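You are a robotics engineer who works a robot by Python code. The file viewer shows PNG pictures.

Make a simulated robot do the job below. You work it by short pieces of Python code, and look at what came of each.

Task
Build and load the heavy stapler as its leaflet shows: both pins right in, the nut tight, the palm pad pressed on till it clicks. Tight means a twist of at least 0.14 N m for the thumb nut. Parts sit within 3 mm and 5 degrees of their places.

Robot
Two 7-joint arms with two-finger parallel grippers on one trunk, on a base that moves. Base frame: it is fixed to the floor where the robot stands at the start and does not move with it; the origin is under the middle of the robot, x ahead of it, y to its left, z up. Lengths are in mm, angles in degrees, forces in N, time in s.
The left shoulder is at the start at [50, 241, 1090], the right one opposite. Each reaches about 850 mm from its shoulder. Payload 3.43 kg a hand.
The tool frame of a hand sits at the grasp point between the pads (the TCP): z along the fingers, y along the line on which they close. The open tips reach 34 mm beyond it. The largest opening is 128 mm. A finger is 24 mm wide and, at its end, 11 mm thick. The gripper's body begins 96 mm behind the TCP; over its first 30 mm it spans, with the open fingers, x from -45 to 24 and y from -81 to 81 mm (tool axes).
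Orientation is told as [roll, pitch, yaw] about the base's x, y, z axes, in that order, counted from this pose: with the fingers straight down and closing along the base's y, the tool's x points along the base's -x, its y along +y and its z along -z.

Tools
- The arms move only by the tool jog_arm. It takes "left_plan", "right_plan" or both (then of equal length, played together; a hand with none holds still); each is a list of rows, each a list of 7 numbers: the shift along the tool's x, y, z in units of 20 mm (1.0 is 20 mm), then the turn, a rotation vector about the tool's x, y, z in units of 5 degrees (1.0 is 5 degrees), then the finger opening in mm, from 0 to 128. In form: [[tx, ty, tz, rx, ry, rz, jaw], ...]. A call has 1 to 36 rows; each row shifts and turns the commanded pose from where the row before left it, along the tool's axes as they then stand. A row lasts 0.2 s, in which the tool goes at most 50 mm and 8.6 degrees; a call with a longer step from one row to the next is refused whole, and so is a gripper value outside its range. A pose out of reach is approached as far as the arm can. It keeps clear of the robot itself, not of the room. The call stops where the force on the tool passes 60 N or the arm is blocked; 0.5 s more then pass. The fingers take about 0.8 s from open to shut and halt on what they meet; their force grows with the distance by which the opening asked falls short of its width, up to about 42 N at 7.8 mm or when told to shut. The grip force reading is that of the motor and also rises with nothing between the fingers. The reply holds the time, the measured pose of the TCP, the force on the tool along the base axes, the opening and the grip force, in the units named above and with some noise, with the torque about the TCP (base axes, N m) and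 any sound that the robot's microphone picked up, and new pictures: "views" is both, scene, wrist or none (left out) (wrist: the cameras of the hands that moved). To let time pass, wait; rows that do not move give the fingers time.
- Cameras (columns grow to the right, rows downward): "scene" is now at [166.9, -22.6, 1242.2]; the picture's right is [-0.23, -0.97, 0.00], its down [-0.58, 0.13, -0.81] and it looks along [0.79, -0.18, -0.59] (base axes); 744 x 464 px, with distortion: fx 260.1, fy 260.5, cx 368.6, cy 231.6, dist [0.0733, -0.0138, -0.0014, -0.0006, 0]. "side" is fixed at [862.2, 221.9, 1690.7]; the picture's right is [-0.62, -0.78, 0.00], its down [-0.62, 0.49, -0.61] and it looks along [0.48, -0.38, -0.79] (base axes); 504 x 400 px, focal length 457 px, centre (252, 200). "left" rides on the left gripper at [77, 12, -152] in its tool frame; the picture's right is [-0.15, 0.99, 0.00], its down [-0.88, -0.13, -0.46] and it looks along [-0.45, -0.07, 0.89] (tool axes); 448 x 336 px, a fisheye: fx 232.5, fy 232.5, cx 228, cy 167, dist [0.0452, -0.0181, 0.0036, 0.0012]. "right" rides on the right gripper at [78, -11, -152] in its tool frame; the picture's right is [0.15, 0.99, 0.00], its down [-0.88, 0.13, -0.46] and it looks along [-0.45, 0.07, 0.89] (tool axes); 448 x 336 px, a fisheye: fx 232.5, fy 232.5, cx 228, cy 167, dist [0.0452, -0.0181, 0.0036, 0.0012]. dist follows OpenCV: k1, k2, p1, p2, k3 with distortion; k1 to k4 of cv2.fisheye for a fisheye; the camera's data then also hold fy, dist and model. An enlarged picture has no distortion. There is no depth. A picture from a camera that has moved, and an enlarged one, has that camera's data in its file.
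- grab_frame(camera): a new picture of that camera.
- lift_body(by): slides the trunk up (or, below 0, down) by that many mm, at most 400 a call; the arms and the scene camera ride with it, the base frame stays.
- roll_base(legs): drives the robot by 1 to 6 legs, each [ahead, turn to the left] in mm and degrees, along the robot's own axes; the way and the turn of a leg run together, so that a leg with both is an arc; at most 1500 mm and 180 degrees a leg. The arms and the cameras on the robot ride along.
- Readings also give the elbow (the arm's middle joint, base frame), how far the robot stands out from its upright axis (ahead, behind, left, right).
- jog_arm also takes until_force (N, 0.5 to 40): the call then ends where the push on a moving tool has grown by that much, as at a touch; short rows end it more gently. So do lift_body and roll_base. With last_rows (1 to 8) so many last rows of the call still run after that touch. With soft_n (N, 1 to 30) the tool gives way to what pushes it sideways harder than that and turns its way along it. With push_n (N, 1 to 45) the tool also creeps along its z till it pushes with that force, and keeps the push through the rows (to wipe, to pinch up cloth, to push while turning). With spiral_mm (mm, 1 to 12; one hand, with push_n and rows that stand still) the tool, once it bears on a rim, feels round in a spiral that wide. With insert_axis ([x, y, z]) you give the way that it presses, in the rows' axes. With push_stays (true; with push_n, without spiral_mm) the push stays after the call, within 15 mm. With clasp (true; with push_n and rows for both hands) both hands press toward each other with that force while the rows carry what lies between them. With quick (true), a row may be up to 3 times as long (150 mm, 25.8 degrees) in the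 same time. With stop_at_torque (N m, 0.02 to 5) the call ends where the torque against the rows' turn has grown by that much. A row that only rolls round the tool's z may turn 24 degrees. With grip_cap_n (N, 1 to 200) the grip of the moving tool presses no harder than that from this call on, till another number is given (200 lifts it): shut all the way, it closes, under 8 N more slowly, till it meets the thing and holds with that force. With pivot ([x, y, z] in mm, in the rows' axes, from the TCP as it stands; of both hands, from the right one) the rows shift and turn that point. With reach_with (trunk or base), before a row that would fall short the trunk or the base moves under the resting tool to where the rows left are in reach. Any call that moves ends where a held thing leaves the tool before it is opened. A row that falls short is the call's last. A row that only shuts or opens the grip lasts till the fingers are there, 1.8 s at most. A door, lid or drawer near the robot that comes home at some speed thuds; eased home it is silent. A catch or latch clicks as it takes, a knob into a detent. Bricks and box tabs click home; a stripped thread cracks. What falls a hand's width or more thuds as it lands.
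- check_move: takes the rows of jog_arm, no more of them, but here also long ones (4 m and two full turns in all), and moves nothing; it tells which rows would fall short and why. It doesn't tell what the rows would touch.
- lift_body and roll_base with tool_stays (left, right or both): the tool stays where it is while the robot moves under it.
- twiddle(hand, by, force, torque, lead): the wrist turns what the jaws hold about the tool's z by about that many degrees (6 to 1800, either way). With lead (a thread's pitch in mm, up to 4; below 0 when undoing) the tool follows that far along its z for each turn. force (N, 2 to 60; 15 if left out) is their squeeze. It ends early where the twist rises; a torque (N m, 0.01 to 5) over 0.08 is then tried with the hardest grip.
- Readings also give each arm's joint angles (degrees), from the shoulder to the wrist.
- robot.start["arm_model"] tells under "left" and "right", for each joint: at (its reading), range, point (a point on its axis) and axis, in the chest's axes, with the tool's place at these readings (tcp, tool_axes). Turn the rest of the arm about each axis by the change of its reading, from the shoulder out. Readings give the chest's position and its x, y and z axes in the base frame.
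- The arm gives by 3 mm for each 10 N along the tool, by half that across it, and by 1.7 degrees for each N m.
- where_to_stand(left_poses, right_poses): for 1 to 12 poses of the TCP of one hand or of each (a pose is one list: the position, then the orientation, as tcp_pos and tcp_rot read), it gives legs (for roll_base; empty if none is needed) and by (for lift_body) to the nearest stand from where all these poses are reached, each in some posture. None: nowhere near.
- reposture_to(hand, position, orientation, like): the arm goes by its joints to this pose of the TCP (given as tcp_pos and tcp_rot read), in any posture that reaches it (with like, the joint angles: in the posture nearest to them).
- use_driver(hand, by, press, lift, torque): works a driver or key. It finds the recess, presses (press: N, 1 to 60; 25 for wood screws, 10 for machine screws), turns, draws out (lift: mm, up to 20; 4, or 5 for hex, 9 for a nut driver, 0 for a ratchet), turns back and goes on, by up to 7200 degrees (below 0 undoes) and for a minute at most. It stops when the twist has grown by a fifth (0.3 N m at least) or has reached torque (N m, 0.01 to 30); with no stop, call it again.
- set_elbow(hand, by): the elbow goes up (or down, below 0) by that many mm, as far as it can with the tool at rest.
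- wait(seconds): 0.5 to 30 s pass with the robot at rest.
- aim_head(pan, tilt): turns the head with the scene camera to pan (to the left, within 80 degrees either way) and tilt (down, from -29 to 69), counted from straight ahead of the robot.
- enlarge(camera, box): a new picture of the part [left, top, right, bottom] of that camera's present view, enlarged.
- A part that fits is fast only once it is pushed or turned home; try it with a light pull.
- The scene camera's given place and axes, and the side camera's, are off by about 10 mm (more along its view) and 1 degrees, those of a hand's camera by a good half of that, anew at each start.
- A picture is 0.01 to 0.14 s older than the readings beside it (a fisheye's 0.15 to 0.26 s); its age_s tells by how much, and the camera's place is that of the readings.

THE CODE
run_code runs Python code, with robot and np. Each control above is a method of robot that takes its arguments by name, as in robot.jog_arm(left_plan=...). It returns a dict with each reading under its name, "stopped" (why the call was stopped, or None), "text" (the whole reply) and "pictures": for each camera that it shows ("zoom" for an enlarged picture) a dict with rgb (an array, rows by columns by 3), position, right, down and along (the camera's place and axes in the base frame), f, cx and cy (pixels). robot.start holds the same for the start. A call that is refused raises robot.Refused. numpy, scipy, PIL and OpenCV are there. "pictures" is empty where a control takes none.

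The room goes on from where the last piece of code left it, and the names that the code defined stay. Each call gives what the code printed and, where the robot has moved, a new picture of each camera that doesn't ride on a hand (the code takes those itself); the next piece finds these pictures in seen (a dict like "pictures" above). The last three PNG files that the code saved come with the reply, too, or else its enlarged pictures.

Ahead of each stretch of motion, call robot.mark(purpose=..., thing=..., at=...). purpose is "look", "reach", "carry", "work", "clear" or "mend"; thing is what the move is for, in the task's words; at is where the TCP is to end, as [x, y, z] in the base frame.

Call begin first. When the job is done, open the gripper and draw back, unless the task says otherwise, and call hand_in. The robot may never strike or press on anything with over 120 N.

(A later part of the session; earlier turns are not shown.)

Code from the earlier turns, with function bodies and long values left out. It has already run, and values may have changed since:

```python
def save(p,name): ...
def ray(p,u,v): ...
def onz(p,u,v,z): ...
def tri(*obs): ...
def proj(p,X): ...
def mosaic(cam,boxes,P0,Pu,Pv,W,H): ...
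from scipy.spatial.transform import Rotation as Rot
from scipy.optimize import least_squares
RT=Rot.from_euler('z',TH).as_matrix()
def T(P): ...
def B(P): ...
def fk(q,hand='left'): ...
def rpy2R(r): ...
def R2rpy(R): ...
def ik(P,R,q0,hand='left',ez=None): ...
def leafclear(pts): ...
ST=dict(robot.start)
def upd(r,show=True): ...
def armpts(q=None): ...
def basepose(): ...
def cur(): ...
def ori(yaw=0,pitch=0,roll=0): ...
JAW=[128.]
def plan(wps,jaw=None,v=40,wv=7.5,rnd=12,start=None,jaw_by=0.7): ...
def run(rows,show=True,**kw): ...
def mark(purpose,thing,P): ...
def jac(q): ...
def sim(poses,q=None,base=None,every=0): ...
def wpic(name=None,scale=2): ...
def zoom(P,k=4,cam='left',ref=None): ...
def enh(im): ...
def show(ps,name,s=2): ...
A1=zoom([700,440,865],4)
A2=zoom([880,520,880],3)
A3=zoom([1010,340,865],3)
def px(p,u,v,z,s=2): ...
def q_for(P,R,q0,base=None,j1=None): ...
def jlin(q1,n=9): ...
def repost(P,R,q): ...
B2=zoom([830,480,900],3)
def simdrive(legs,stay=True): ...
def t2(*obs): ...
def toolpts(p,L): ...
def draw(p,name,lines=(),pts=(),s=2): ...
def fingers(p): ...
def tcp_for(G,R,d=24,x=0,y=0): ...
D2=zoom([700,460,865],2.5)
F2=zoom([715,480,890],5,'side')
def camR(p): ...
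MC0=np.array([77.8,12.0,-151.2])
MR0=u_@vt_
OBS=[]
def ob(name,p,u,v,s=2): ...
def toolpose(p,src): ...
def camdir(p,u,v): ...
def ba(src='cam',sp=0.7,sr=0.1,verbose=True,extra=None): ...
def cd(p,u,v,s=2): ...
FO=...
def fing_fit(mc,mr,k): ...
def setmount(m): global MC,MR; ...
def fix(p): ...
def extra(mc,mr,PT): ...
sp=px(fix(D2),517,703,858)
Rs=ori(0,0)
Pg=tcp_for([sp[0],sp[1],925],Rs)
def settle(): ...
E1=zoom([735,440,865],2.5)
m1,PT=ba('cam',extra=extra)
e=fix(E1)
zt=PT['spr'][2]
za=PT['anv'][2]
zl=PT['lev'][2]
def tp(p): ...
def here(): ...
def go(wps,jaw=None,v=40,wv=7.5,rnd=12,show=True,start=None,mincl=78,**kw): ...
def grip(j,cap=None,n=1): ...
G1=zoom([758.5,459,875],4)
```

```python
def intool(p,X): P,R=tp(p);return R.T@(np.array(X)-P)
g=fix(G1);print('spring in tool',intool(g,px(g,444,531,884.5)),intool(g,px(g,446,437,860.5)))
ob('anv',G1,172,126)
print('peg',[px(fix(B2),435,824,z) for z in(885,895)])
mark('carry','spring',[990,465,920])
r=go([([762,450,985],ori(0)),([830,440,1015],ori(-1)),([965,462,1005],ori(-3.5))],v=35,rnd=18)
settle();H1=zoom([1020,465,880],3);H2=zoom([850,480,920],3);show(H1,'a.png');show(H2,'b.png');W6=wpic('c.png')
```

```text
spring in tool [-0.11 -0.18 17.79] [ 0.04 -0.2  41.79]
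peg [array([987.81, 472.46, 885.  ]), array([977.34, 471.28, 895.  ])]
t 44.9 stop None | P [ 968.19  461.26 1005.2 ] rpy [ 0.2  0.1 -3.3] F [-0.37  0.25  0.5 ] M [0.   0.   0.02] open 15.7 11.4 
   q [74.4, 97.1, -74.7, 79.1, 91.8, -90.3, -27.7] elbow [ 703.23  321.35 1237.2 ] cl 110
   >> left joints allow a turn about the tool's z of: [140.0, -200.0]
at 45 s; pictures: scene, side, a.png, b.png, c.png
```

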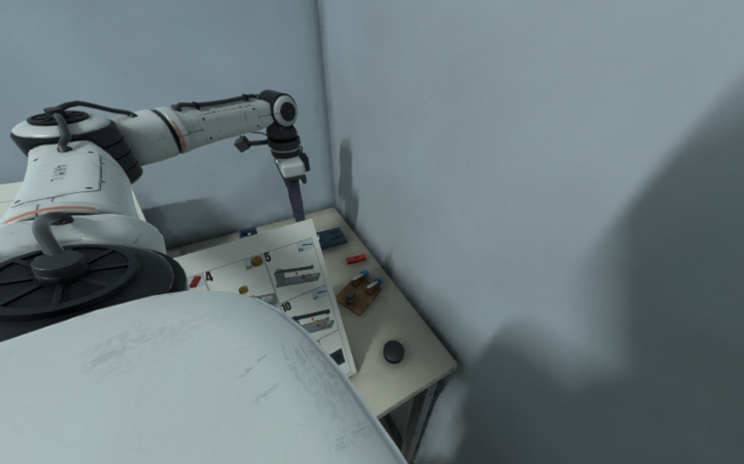

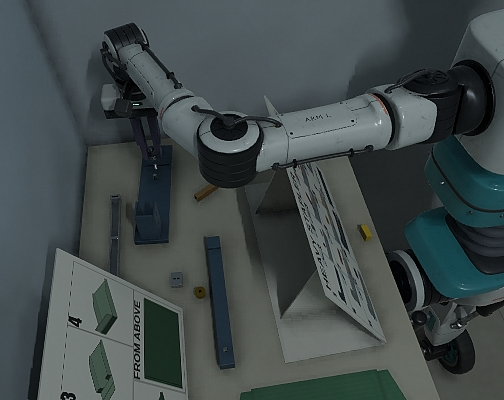

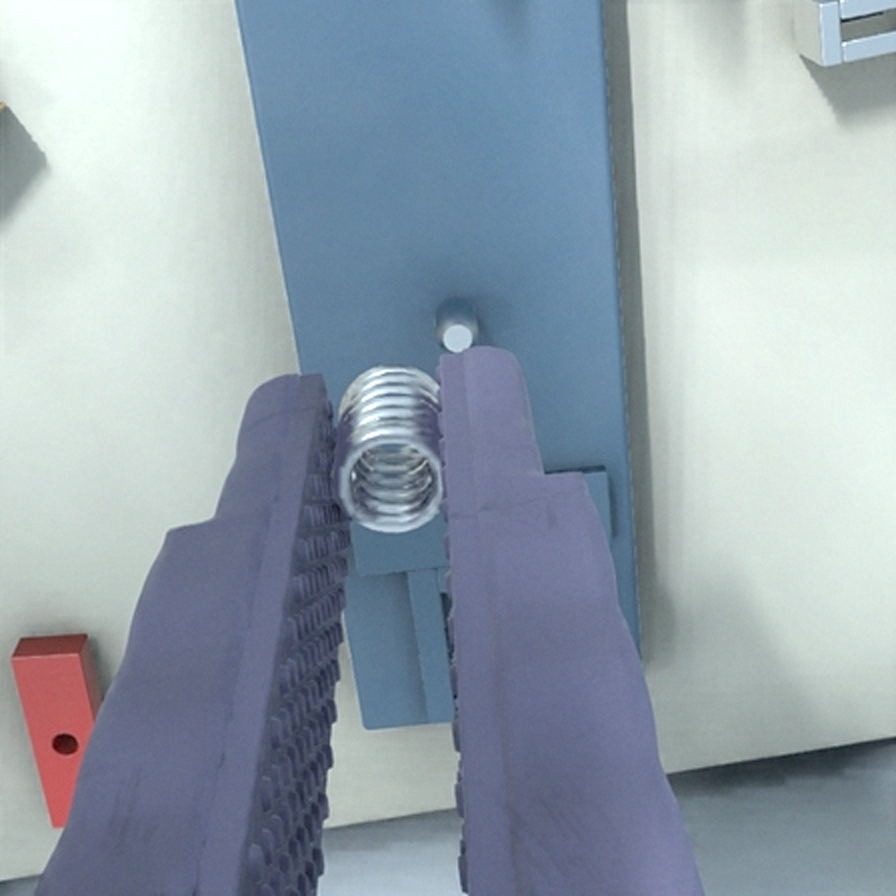

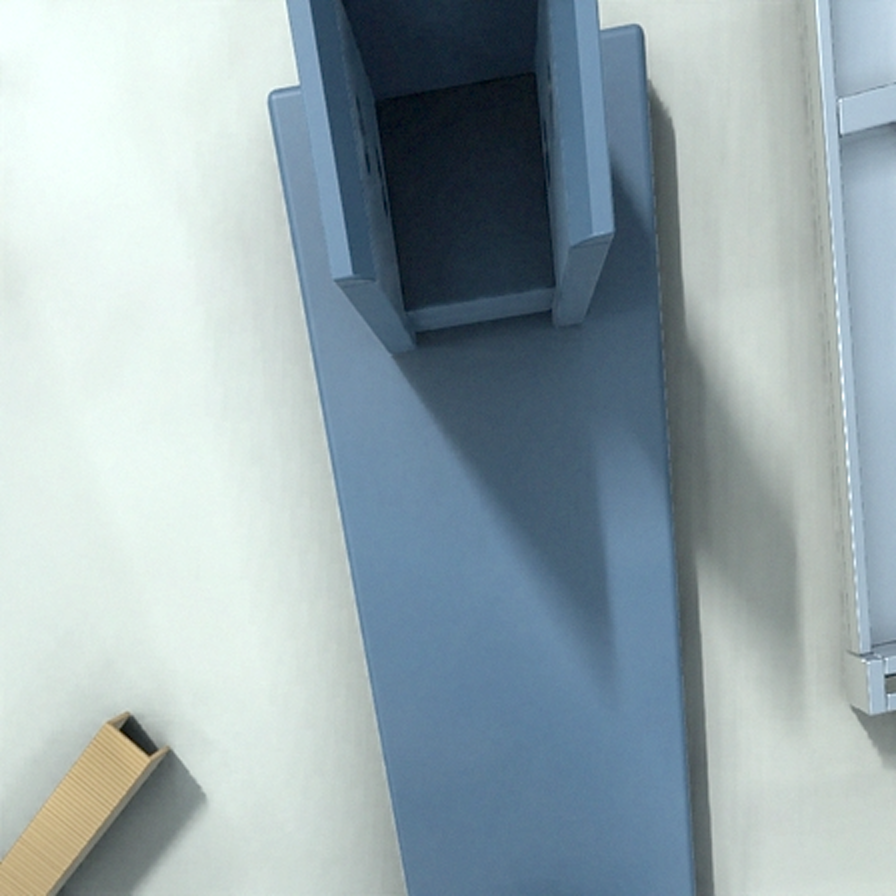

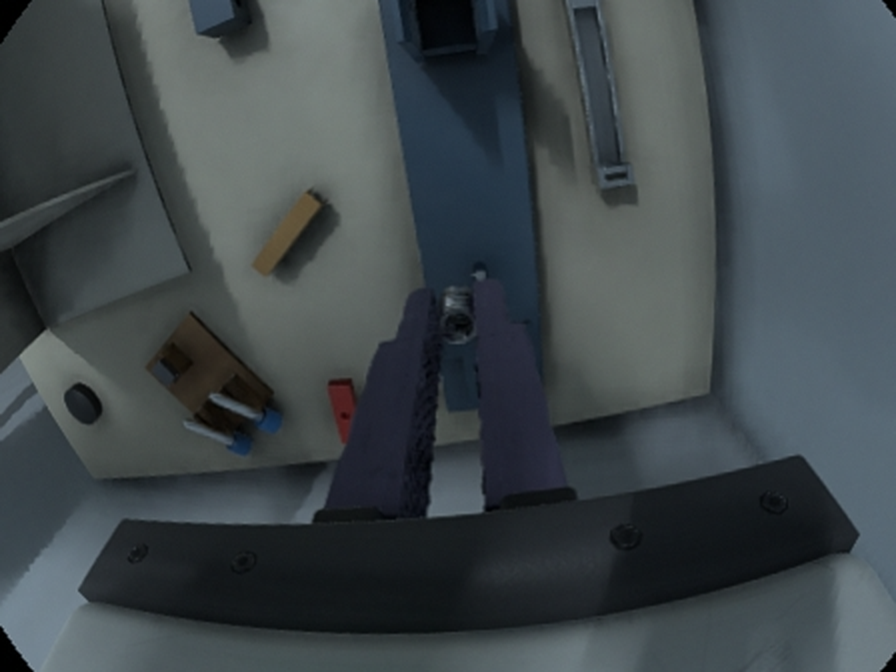

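```python
SD1=zoom([1010,450,885],6,'side');SD2=zoom([835,480,910],5,'side');H3=zoom([1050,290,880],3.5)
show(SD1,'a.png');show(SD2,'b.png');show(H3,'c.png')
H4=zoom([940,360,870],4.5);H5=zoom([900,555,875],3.5)
```

```text
at 45 s; pictures: a.png, b.png, c.png
```

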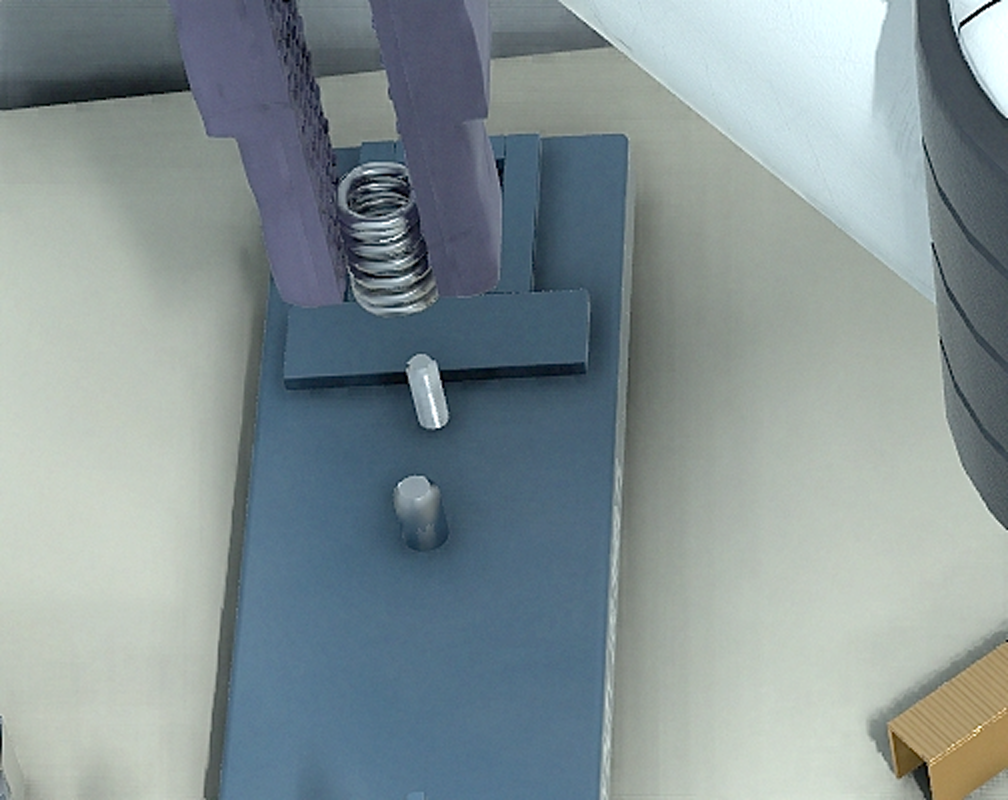

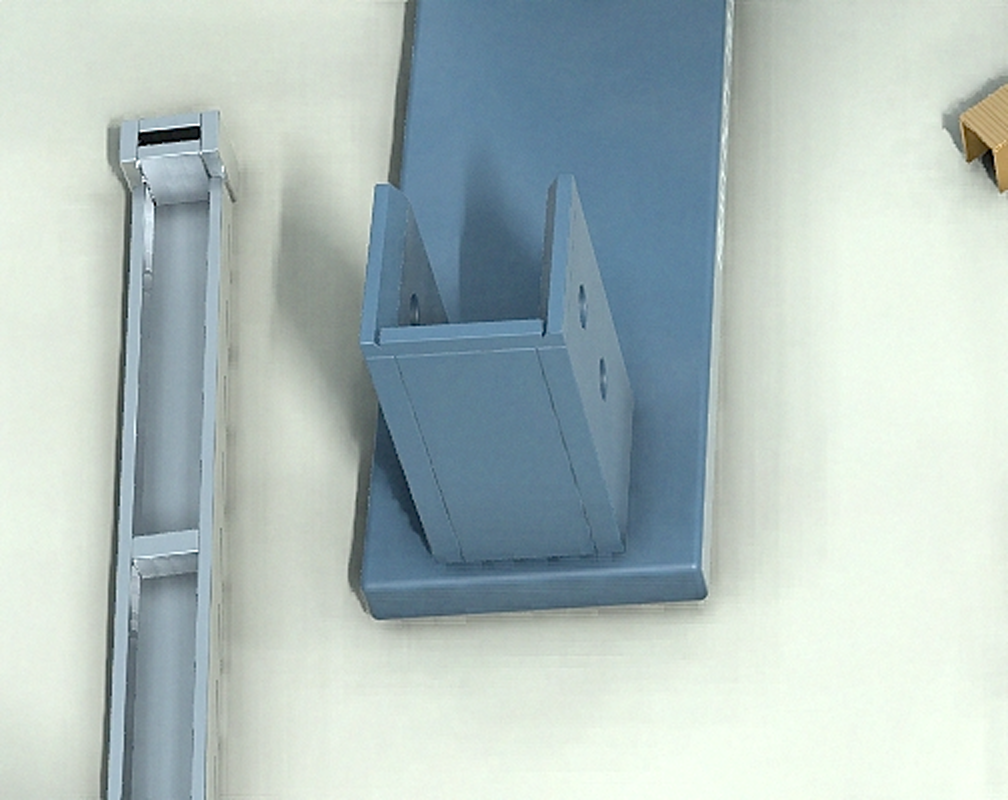

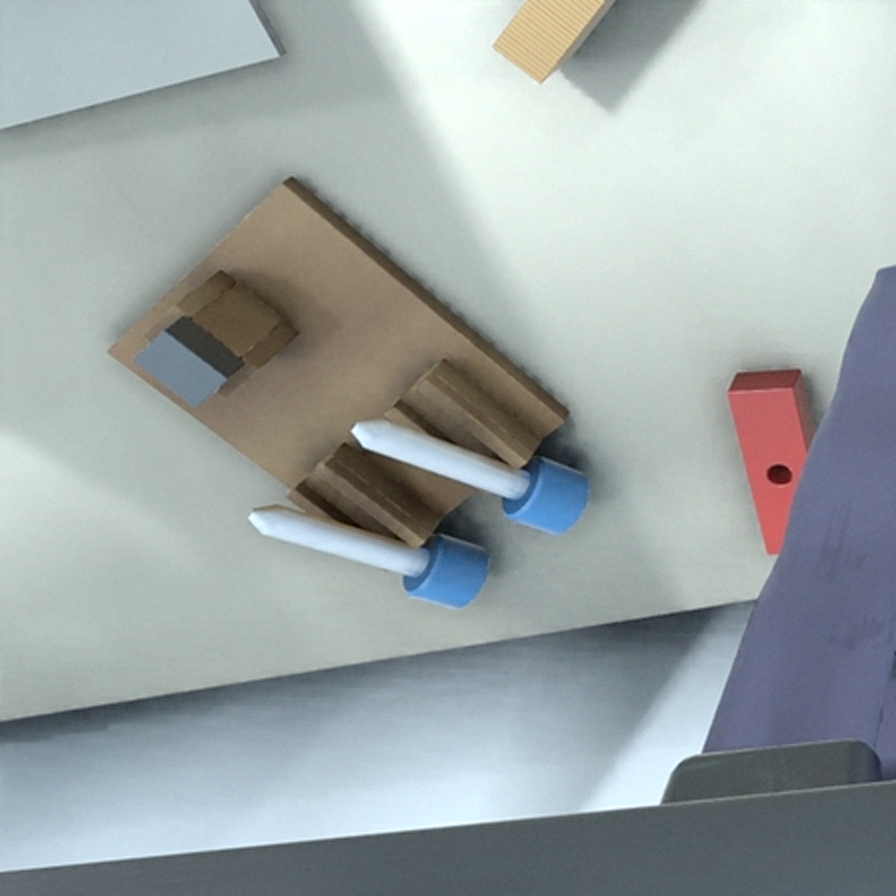

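```python
for n,L in {'anv':[(F2,753,395.5)],'nut':[(F2,987,522)],'g1':[(F2,769,747)],'g2':[(F2,430,590)],'spr':[(F2,635,198)],
 'peg':[(SD1,414,487),(H1,457,337)],'st2':[(SD1,888,723),(H2,152,757)],'st3':[(SD1,927,762),(H2,107,722)],'st1':[(H3,493,47)],
 'tfm':[(SD2,572,174),(H2,334,279),(A2,297,527)],'tfp':[(SD2,374,184),(H2,613,234),(A2,419,514)],'tnm':[(SD2,565,339),(A2,293,404)],'tnp':[(SD2,360,346),(A2,420,383)],
 'hu':[(SD2,583,307),(A2,282,455),(B2,405,556)],'hl':[(SD2,602,379),(A2,269,442),(B2,391,502)],'slot':[(SD2,169,134),(A2,530,636)],'red':[(A3,533,600),(H1,65,743),(H3,779,474)],
 'ledge':[(SD1,284,379),(H1,607,472)]}.items():
    for o in L: ob(n,*o)
CAMD={}
def ba(sp=0.7,sr=0.1,verbose=True):
    names=sorted({o[0] for o in OBS if sum(x[0]==o[0] for x in OBS)>1});obs=[o for o in OBS if o[0] in names];keys=[];vi=[];kind=[]
    for o in obs:
        c=np.r_[o[1]['position'],np.array(o[1]['right'])*100]
        for i,k in enumerate(keys):
            if np.linalg.norm(k-c)<0.6: vi.append(i);break
        else: keys.append(c);vi.append(len(keys)-1);kind.append(o[1].get('cam','left'))
    X0=np.array([tri(*[(o[1],o[2],o[3]) for o in obs if o[0]==n])[0] for n in names]);vi=np.array(vi);ni=np.array([names.index(o[0]) for o in obs]);nv=len(keys)
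    D=np.array([camdir(*o[1:]) for o in obs]);TP=np.array([toolpose(o[1],'cam')[0] for o in obs]);TRr=np.array([toolpose(o[1],'cam')[1] for o in obs])
    isl=np.array([k=='left' for k in kind]);SP=np.where(isl,sp,10)[:,None];SR=np.where(isl,sr,1)[:,None];L=isl[vi][:,None]
    def f(x):
        mc=MC0+x[:3];mr=Rot.from_rotvec(x[3:6],degrees=True).as_matrix()@MR0;dv=x[6:6+6*nv].reshape(nv,6);X=x[6+6*nv:].reshape(-1,3)
        Rv=Rot.from_rotvec(dv[vi,3:],degrees=True).as_matrix()@TRr
        l=np.einsum('nji,nj->ni',Rv,X[ni]-TP-dv[vi,:3]);loc=np.where(L,(l-mc)@mr,(l-MC0)@MR0)
        e=np.cross(loc/np.linalg.norm(loc,axis=1)[:,None],D)/np.where(L,0.0008,0.0003)
        return np.r_[e.ravel(),x[:3]/3,x[3:6]/.5,(dv[:,:3]/SP).ravel(),(dv[:,3:]/SR).ravel(),extra(mc,mr,dict(zip(names,T(X))))]
    s=least_squares(f,np.r_[np.zeros(6+6*nv),X0.ravel()]);x=s.x;sd=np.sqrt(np.diag(np.linalg.pinv(s.jac.T@s.jac)))
    PT=dict(zip(names,T(x[6+6*nv:].reshape(-1,3))));dv=x[6:6+6*nv].reshape(nv,6)
    print('cost',round(s.cost,1),'n',len(obs),'mount',x[:6],'sd',sd[:6]);CAMD.update(keys=keys,dv=dv,kind=kind)
    if verbose: print(np.c_[T(np.array(keys)[:,:3]).round(),dv[:,:3]@RT,dv[:,3:]@RT]);print({k:v.round(1).tolist() for k,v in PT.items()})
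    e=np.linalg.norm(s.fun[:3*len(obs)].reshape(-1,3),axis=1);print('bad',[(o[0],int(i),round(float(a),1)) for o,i,a in zip(obs,vi,e) if a>2.5])
    setmount(x[:6]);return PT
def adj(p):
    "picture with the fitted pose (common frame)"
    c=np.r_[p['position'],np.array(p['right'])*100];d=[np.linalg.norm(k-c) for k in CAMD['keys']];i=int(np.argmin(d))
    if d[i]>0.6: return fix(p)
    P,R=toolpose(p,'cam');P=P+CAMD['dv'][i,:3];R=Rot.from_rotvec(CAMD['dv'][i,3:],degrees=True).as_matrix()@R
    mc,mr=(MC,MR) if CAMD['kind'][i]=='left' else (MC0,MR0);M=R@mr;q=dict(p)
    q.update(position=P+R@mc,right=M[:,0],down=M[:,1],along=M[:,2],tool=(P,R),fixed=True);return q
PT=ba()
s=adj(SD1)
print('peg foot',[px(s,425,532,z) for z in (872,875,878)])
print('spring top via side',tri((s,377/2-.25,192/2-.25),(adj(H1),392/2-.25,483/2-.25)),T(tri((s,377/2-.25,192/2-.25),(adj(H1),392/2-.25,483/2-.25))[0]),tp(adj(H1))[0])
```

```text
cost 35.2 n 79 mount [0.81 3.21 4.98 1.02 0.28 0.81] sd [1.21 0.55 1.66 0.15 0.15 0.12]
[[ 748.    403.   1336.     -0.5    -1.04    0.17   -0.12    0.08   -0.04]
 [ 642.    431.   1222.      0.14    0.67   -0.28    0.02   -0.01   -0.01]
 [ 642.    434.   1222.      0.38   -1.04    0.1    -0.02   -0.08    0.02]
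 [ 672.    503.   1120.     -0.24    0.34   -0.05    0.02    0.02   -0.06]
 [ 684.    471.   1100.      0.16   -0.49    0.37   -0.04   -0.      0.08]
 [ 680.    470.   1053.      0.43    0.6    -0.03    0.01   -0.01   -0.01]
 [ 266.    354.   1691.      0.67    5.55   10.35   -0.31    0.54    0.03]
 [ 891.    477.   1158.     -0.37    0.93   -0.34    0.07    0.     -0.01]]
{'anv': [716.4, 437.5, 872.4], 'anvc': [701.5, 427.8, 871.0], 'g1': [637.9, 438.3, 878.3], 'g2': [638.4, 487.1, 962.8], 'hl': [835.3, 463.5, 911.8], 'hu': [834.7, 463.2, 939.0], 'lc': [653.5, 430.7, 863.7], 'ledge': [1029.1, 497.9, 874.8], 'lev': [768.1, 342.1, 886.5], 'lev2': [795.5, 341.4, 886.4], 'magb': [835.0, 556.7, 868.9], 'nut': [681.2, 393.4, 872.6], 'peg': [984.3, 471.0, 888.7], 'red': [1080.4, 346.3, 869.9], 'slot': [942.5, 563.0, 878.2], 'spr': [758.1, 457.9, 884.7], 'st1': [947.4, 324.7, 876.2], 'st2': [921.3, 385.1, 876.8], 'st3': [911.2, 378.3, 876.8], 'tfm': [854.8, 462.3, 957.0], 'tfp': [858.6, 501.8, 957.0], 'tnm': [816.5, 465.6, 953.3], 'tnp': [817.9, 504.7, 957.3]}
bad []
peg foot [array([986.82, 471.5 , 872.  ]), array([984.22, 471.1 , 875.  ]), array([981.62, 470.7 , 878.  ])]
spring top via side (array([1525.66,  -29.41,  987.77]), [0.1, 0.1]) [967.63 461.96 987.77] [ 967.21  461.89 1006.08]
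at 45 s; pictures: none, as the robot has not moved
```

```python
YB=-4.7
mark('carry','spring',[984.3,471,916])
r=go([([984.2,471,975],ori(YB)),([984.2,471,940],ori(YB))],v=25,start=tp(adj(H1)))
settle();I1=zoom([990,470,890],3.5);SD3=zoom([1010,450,885],6,'side');show(I1,'a.png');show(SD3,'b.png');print(tp(I1)[0])
```

```text
t 46.6 stop None | P [984.81 470.66 938.1 ] rpy [ 0.   0.1 -4.7] F [-0.21 -0.23 -0.3 ] M [-0.    0.01 -0.01] open 15.7 11.8 
   q [68.6, 92.1, -80.1, 72.8, 94.2, -79.3, -31.0] elbow [ 727.92  320.96 1228.1 ] cl 104
   >> left joints allow a turn about the tool's z of: [140.0, -200.0]
[984.22 470.29 940.49]
at 47 s; pictures: scene, side, a.png, b.png
```

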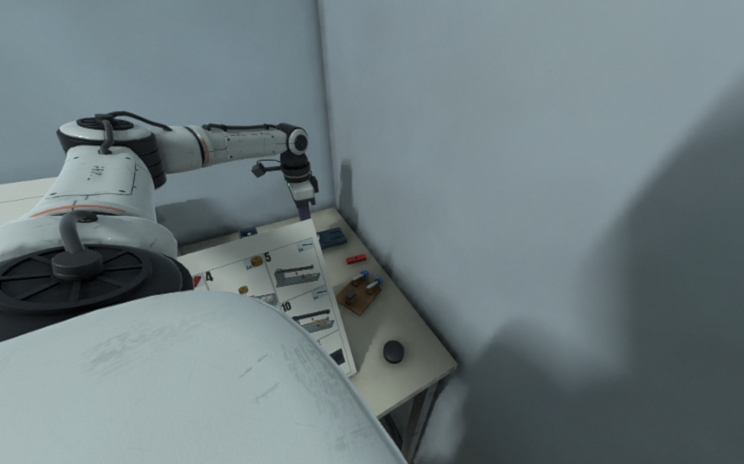

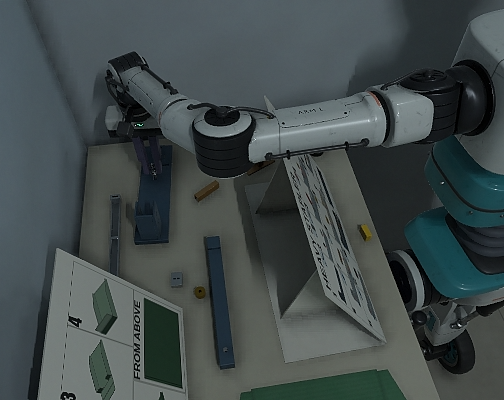

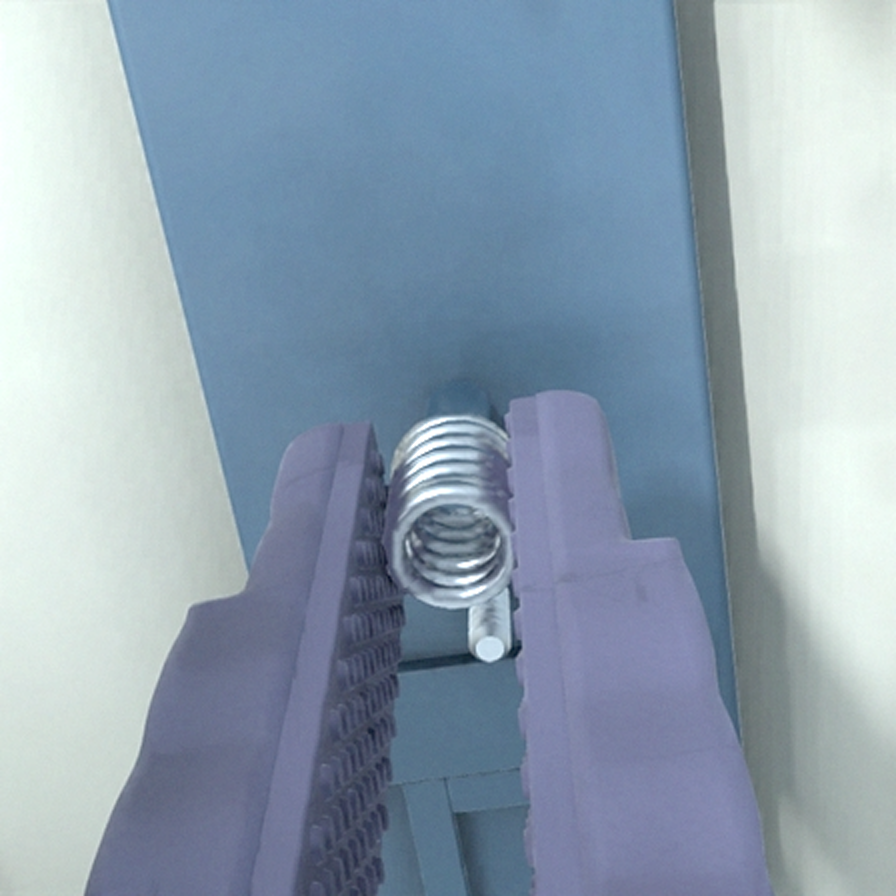

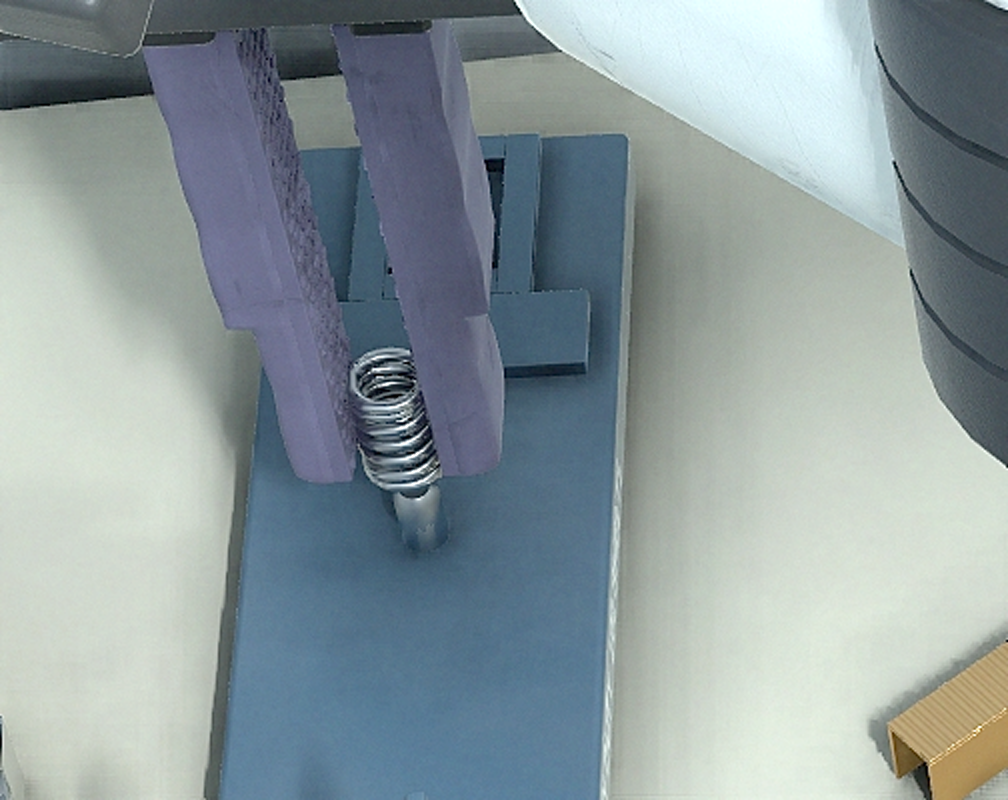

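```python
ob('stud',I1,489,648);ob('stud',SD1,421,362);ob('sprI',I1,451,547);ob('sprI',SD3,389,377)
PT=ba(verbose=False);print(PT['stud'],PT['sprI'],PT['peg'],tp(adj(I1))[0],px(adj(I1),459,412,875))
def rel(d,jaw=None,step=3,**kw):
    "straight shift d (table frame) in short rows"
    R=here()[1];d=np.array(d,float);n=max(1,int(np.ceil(np.linalg.norm(d)/step)))
    return [[*map(float,R.T@d/n/20),0,0,0,JAW[0] if jaw is None else jaw]]*n
d=PT['peg']-PT['sprI'];print(d)
assert np.linalg.norm(d[:2])<2.5
r=run(rel([d[0],d[1],-5],step=5)+rel([0,0,-22],step=2.5),until_force=3)
print(here()[0]);SD4=zoom([1010,450,885],6,'side');show(SD4,'b.png')
```

```text
cost 36.4 n 83 mount [0.97 3.37 4.83 1.05 0.24 0.84] sd [1.21 0.52 1.66 0.15 0.15 0.11]
bad []
[1015.    467.87  891.72] [984.02 470.34 921.69] [984.31 470.65 889.43] [983.91 470.67 940.25] [985.  470.5 875. ]
[  0.29   0.31 -32.26]
t 49.7 stop stopped in row 11 (left hand): the force on the tool changed by as much as was asked; the commanded pose now lies on the row's line, as far along as the tool got | P [983.9  470.03 917.3 ] rpy [ 0.   0.  -4.7] F [-0.46  0.2  -0.6 ] M [-0.02 -0.02  0.03] open 15.7 11.4 
   q [66.4, 91.4, -81.7, 72.2, 95.3, -75.6, -31.2] elbow [ 732.35  319.44 1226.8 ] cl 102
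   >> left joints allow a turn about the tool's z of: [140.0, -200.0]
   >> stopped in row 11 (left hand): the force on the tool changed by as much as was asked; the commanded pose now lies on the row's line, as far along as the tool got
[983.76 470.23 917.52]
at 50 s; pictures: scene, side, b.png
```

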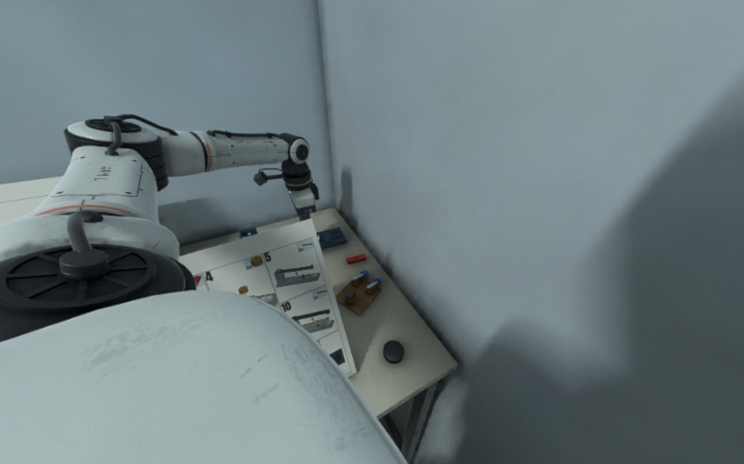

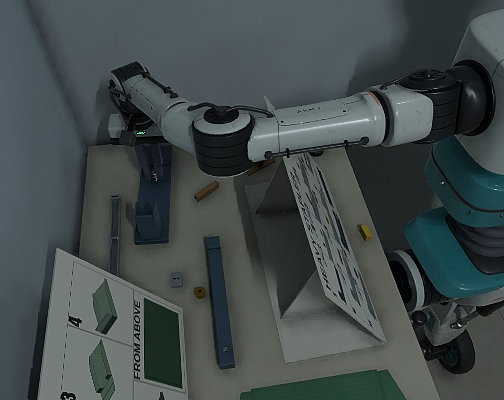

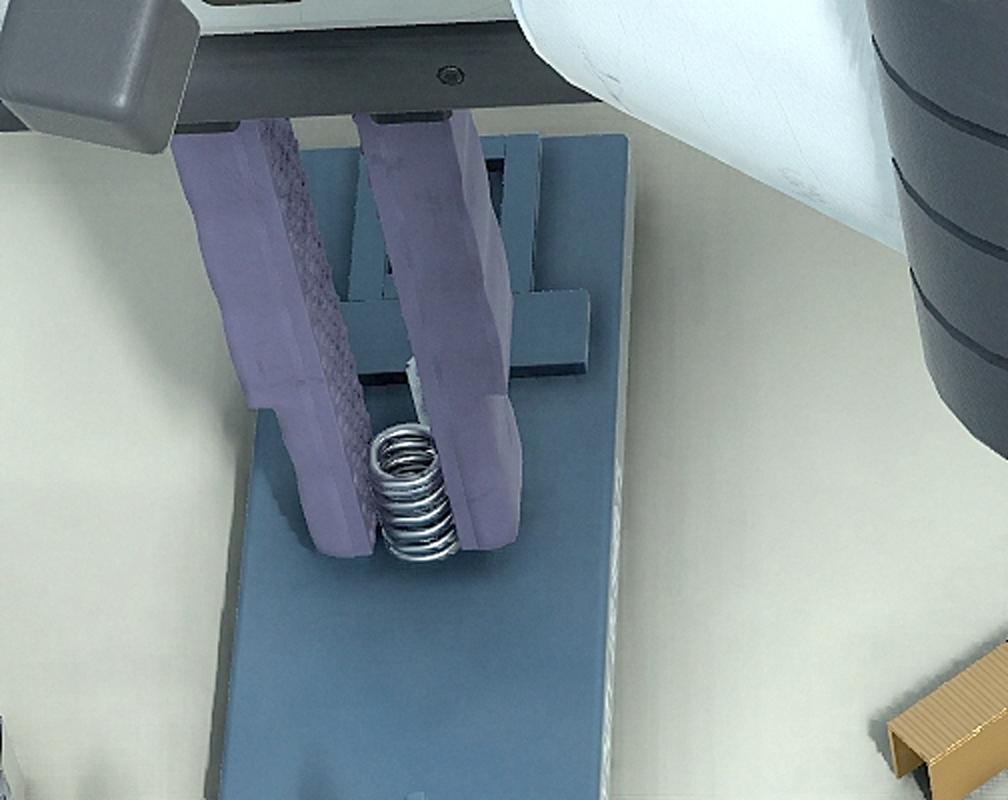

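```python
mark('clear','spring',[984,468,985])
grip(42,n=2)
r=go([([984,468,985],ori(YB))],v=30)
settle();J1=zoom([1040,465,880],3.5);show(J1,'a.png')
mark('reach','anvil',[716.4,437.5,898])
r=go([([930,440,1010],ori(YB)),([790,425,1005],ori(-4)),([716.4,437.5,965],ori(-3.3)),([716.4,437.5,930],ori(-3.3))],v=40,rnd=20)
settle();K1=zoom([705,425,870],3);draw(fix(K1),'b.png',fingers(fix(K1)),[PT['anv'],PT['nut']])
SD5=zoom([1040,440,880],6,'side');show(SD5,'c.png')
```

```text
t 50.7 stop None | P [984.42 468.72 918.8 ] rpy [ 0.   0.  -4.7] F [0.09 0.05 0.  ] M [-0.02  0.02 -0.01] open 41.7 0.0 
   q [66.4, 91.3, -81.7, 72.3, 95.2, -75.7, -31.1] elbow [ 732.35  319.44 1226.8 ] cl 102
   >> left_mean force: [0.04, -0.01, 0.16]
   >> right_mean force: [0.17, 0.01, 0.15]
   >> left joints allow a turn about the tool's z of: [140.0, -200.0]
t 51.9 stop None | P [984.85 468.96 985.1 ] rpy [ 0.1  0.  -4.6] F [-0.68  0.19  0.3 ] M [-0.03  0.03  0.  ] open 41.7 0.0 
   q [71.0, 93.4, -73.9, 74.5, 91.8, -87.4, -30.2] elbow [ 722.71  320.42 1236.4 ] cl 107
   >> left joints allow a turn about the tool's z of: [140.0, -200.0]
t 54.7 stop None | P [714.98 438.07 930.9 ] rpy [-0.3 -0.1 -3.4] F [-0.57  0.6   1.5 ] M [-0.01  0.02  0.01] open 41.7 0.1 
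   q [79.5, 134.4, -100.7, 97.2, 95.6, -71.3, -48.8] elbow [ 528.63  223.6  1263.4 ] cl 131
   >> left joints allow a turn about the tool's z of: [120.0, -220.0]
at 55 s; pictures: scene, side, a.png, b.png, c.png
```

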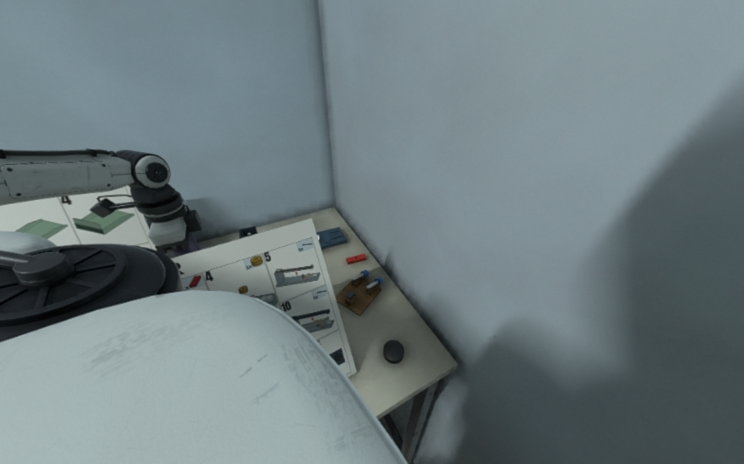

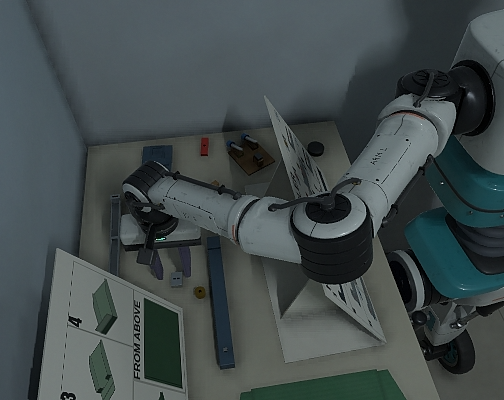

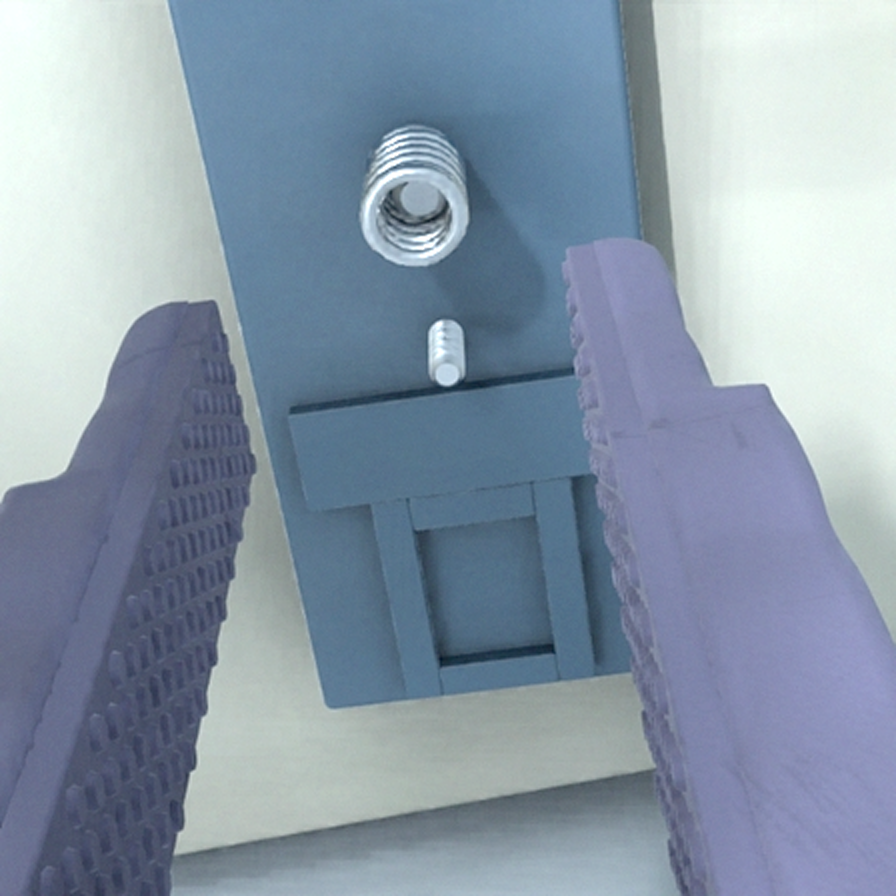

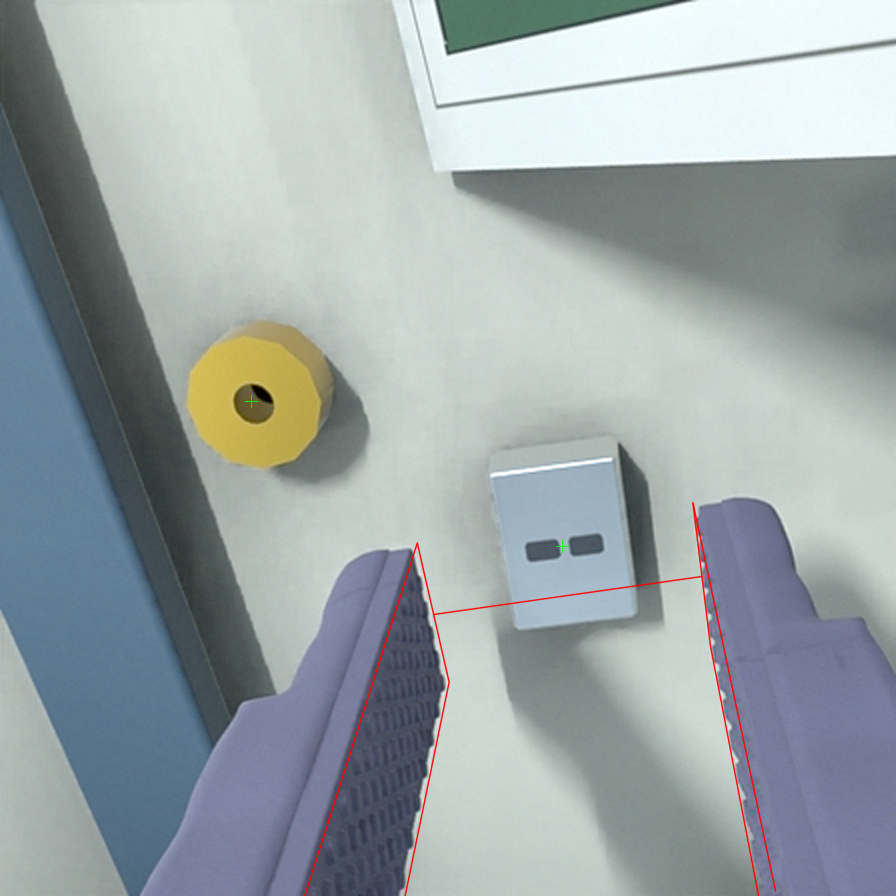

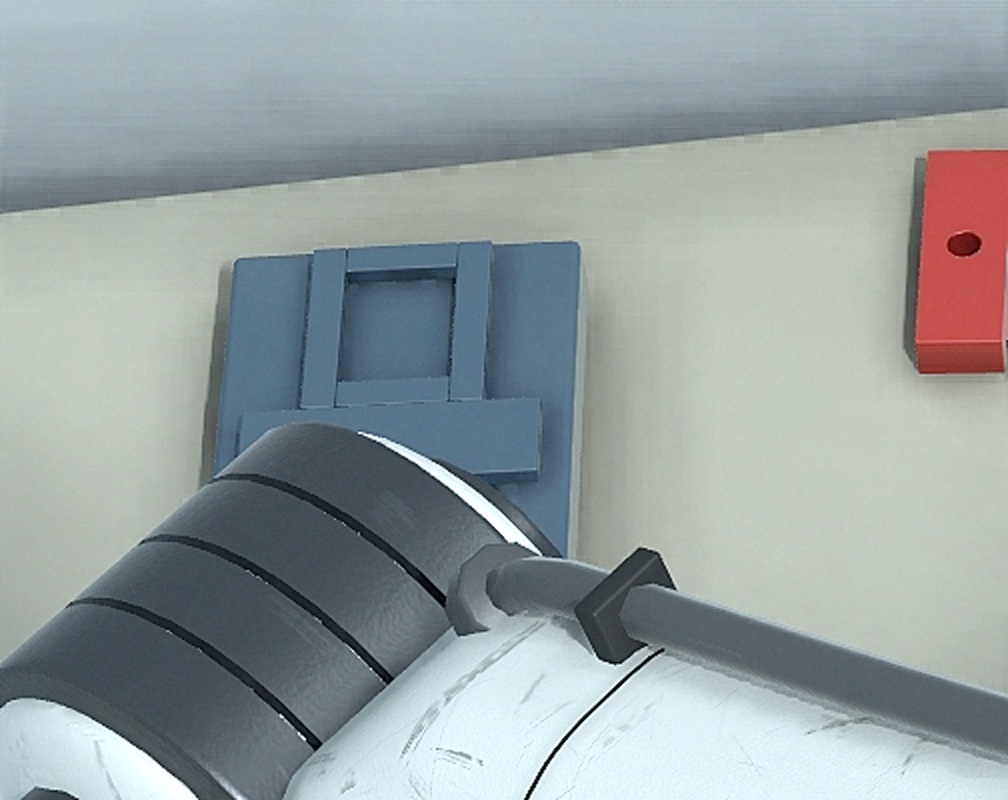

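```python
for n,L in {'pnm':[(J1,415,532),(SD5,449,376),(I1,453,813)],'pnp':[(J1,536,516),(SD5,338,382)],'pfm':[(J1,439,667),(SD5,456,266)],'pfp':[(J1,555,653),(SD5,345,273)],'stud':[(J1,447,374)],
 'ledm':[(J1,289,414),(SD5,538,470),(SD1,587,363)],'anv':[(K1,564.5,547.5)],'nut':[(K1,254,403.5)],'g1':[(K1,448,54)],'red':[(SD5,964,243)]}.items():
    for o in L: ob(n,*o)
PT=ba(verbose=False)
for k in ['pnm','pnp','pfm','pfp','ledm','ledge','stud','peg','anv','nut','red']: print(k,PT[k])
PK=np.mean([PT[k] for k in['pnm','pnp','pfm','pfp']],0);print(PK)
k=adj(K1);c=[px(k,*uv,PT['anv'][2]) for uv in[(490,474),(613,458),(636,614),(516,630)]];print(c,np.mean(c,0))
d=c[2]+c[3]-c[0]-c[1];ya=np.degrees(np.arctan2(d[1],d[0]));print(ya,[px(k,617,437,z) for z in (858,861)])
d=PK-np.mean([PT[k] for k in ['tfm','tfp','tnm','tnp']],0);print(np.degrees(np.arctan2(d[1],d[0])))
```

```text
cost 41.1 n 100 mount [1.14 3.33 4.61 1.05 0.15 0.82] sd [1.19 0.5  1.64 0.14 0.14 0.11]
bad []
pnm [1049.61  453.44  881.22]
pnp [1051.73  475.87  880.67]
pfm [1079.75  450.9   881.74]
pfp [1081.64  473.42  881.61]
ledm [1021.3   437.02  880.39]
ledge [1028.71  497.38  877.78]
stud [1013.84  467.72  894.34]
peg [984.46 470.63 890.67]
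anv [717.04 437.38 872.17]
nut [681.73 393.29 872.37]
red [1080.51  346.18  871.59]
[1065.68  463.41  881.31]
[array([701.52, 428.12, 872.17]), array([703.12, 448.75, 872.17]), array([731.9 , 447.  , 872.17]), array([730.56, 425.61, 872.17])] [716.78 437.37 872.17]
-4.202227849720541 [array([704.11, 449.45, 858.  ]), array([703.18, 449.59, 861.  ])]
-5.024876226018269
at 55 s; pictures: none, as the robot has not moved
```

```python
YB=-4.8
r=go([([716.9,437.4,899],ori(-4))],jaw=34,v=18,start=tp(adj(K1)))
r=grip(0,20)
L1=zoom([717,437,870],4);draw(fix(L1),'a.png',fingers(fix(L1)));print(tp(L1)[0])
assert 18<ST['left_opening']<23
mark('carry','anvil',[1065.7,463.4,915])
r=go([([720,430,975],ori(-4)),([830,405,990],ori(YB)),([1000,450,975],ori(YB)),([1065.7,463.4,960],ori(YB)),([1065.7,463.4,934],ori(YB))],v=38,rnd=16)
settle();M1=zoom([1055,463,885],4);SD6=zoom([1050,455,890],6,'side');show(M1,'b.png');show(SD6,'c.png');print(tp(M1)[0])
```

```text
t 56.3 stop None | P [717.92 438.35 899.2 ] rpy [-0.3  0.4 -3.9] F [-0.22 -0.01 -0.2 ] M [-0.   -0.01 -0.01] open 35.4 0.0 
   q [80.7, 132.3, -106.3, 96.4, 93.8, -66.8, -48.0] elbow [ 536.79  232.93 1255.5 ] cl 123
   >> left joints allow a turn about the tool's z of: [120.0, -220.0]
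t 58.3 stop None | P [718.12 438.   899.3 ] rpy [ 0.2  0.2 -3.8] F [-0.26  0.66  0.9 ] M [-0.   -0.01  0.01] open 21.3 20.5 
   q [80.7, 132.6, -106.3, 96.8, 93.5, -66.3, -47.8] elbow [ 536.39  230.4  1253.3 ] cl 122
   >> left_mean force: [0.21, -0.01, 0.04]
   >> right_mean force: [-0.18, 0.0, -0.26]
   >> left joints allow a turn about the tool's z of: [120.0, -220.0]
[718.04 436.77 900.04]
t 61.5 stop None | P [1064.02  462.86  933.1 ] rpy [-0.2  0.  -4.7] F [ 0.61 -0.46 -1.1 ] M [-0.01 -0.03  0.01] open 21.1 20.2 
   q [69.7, 77.3, -75.3, 59.3, 89.0, -83.4, -29.9] elbow [ 802.97  319.3  1204.9 ] cl 88
   >> left joints allow a turn about the tool's z of: [140.0, -200.0]
[1062.65  461.86  933.91]
at 62 s; pictures: scene, side, a.png, b.png, c.png
```

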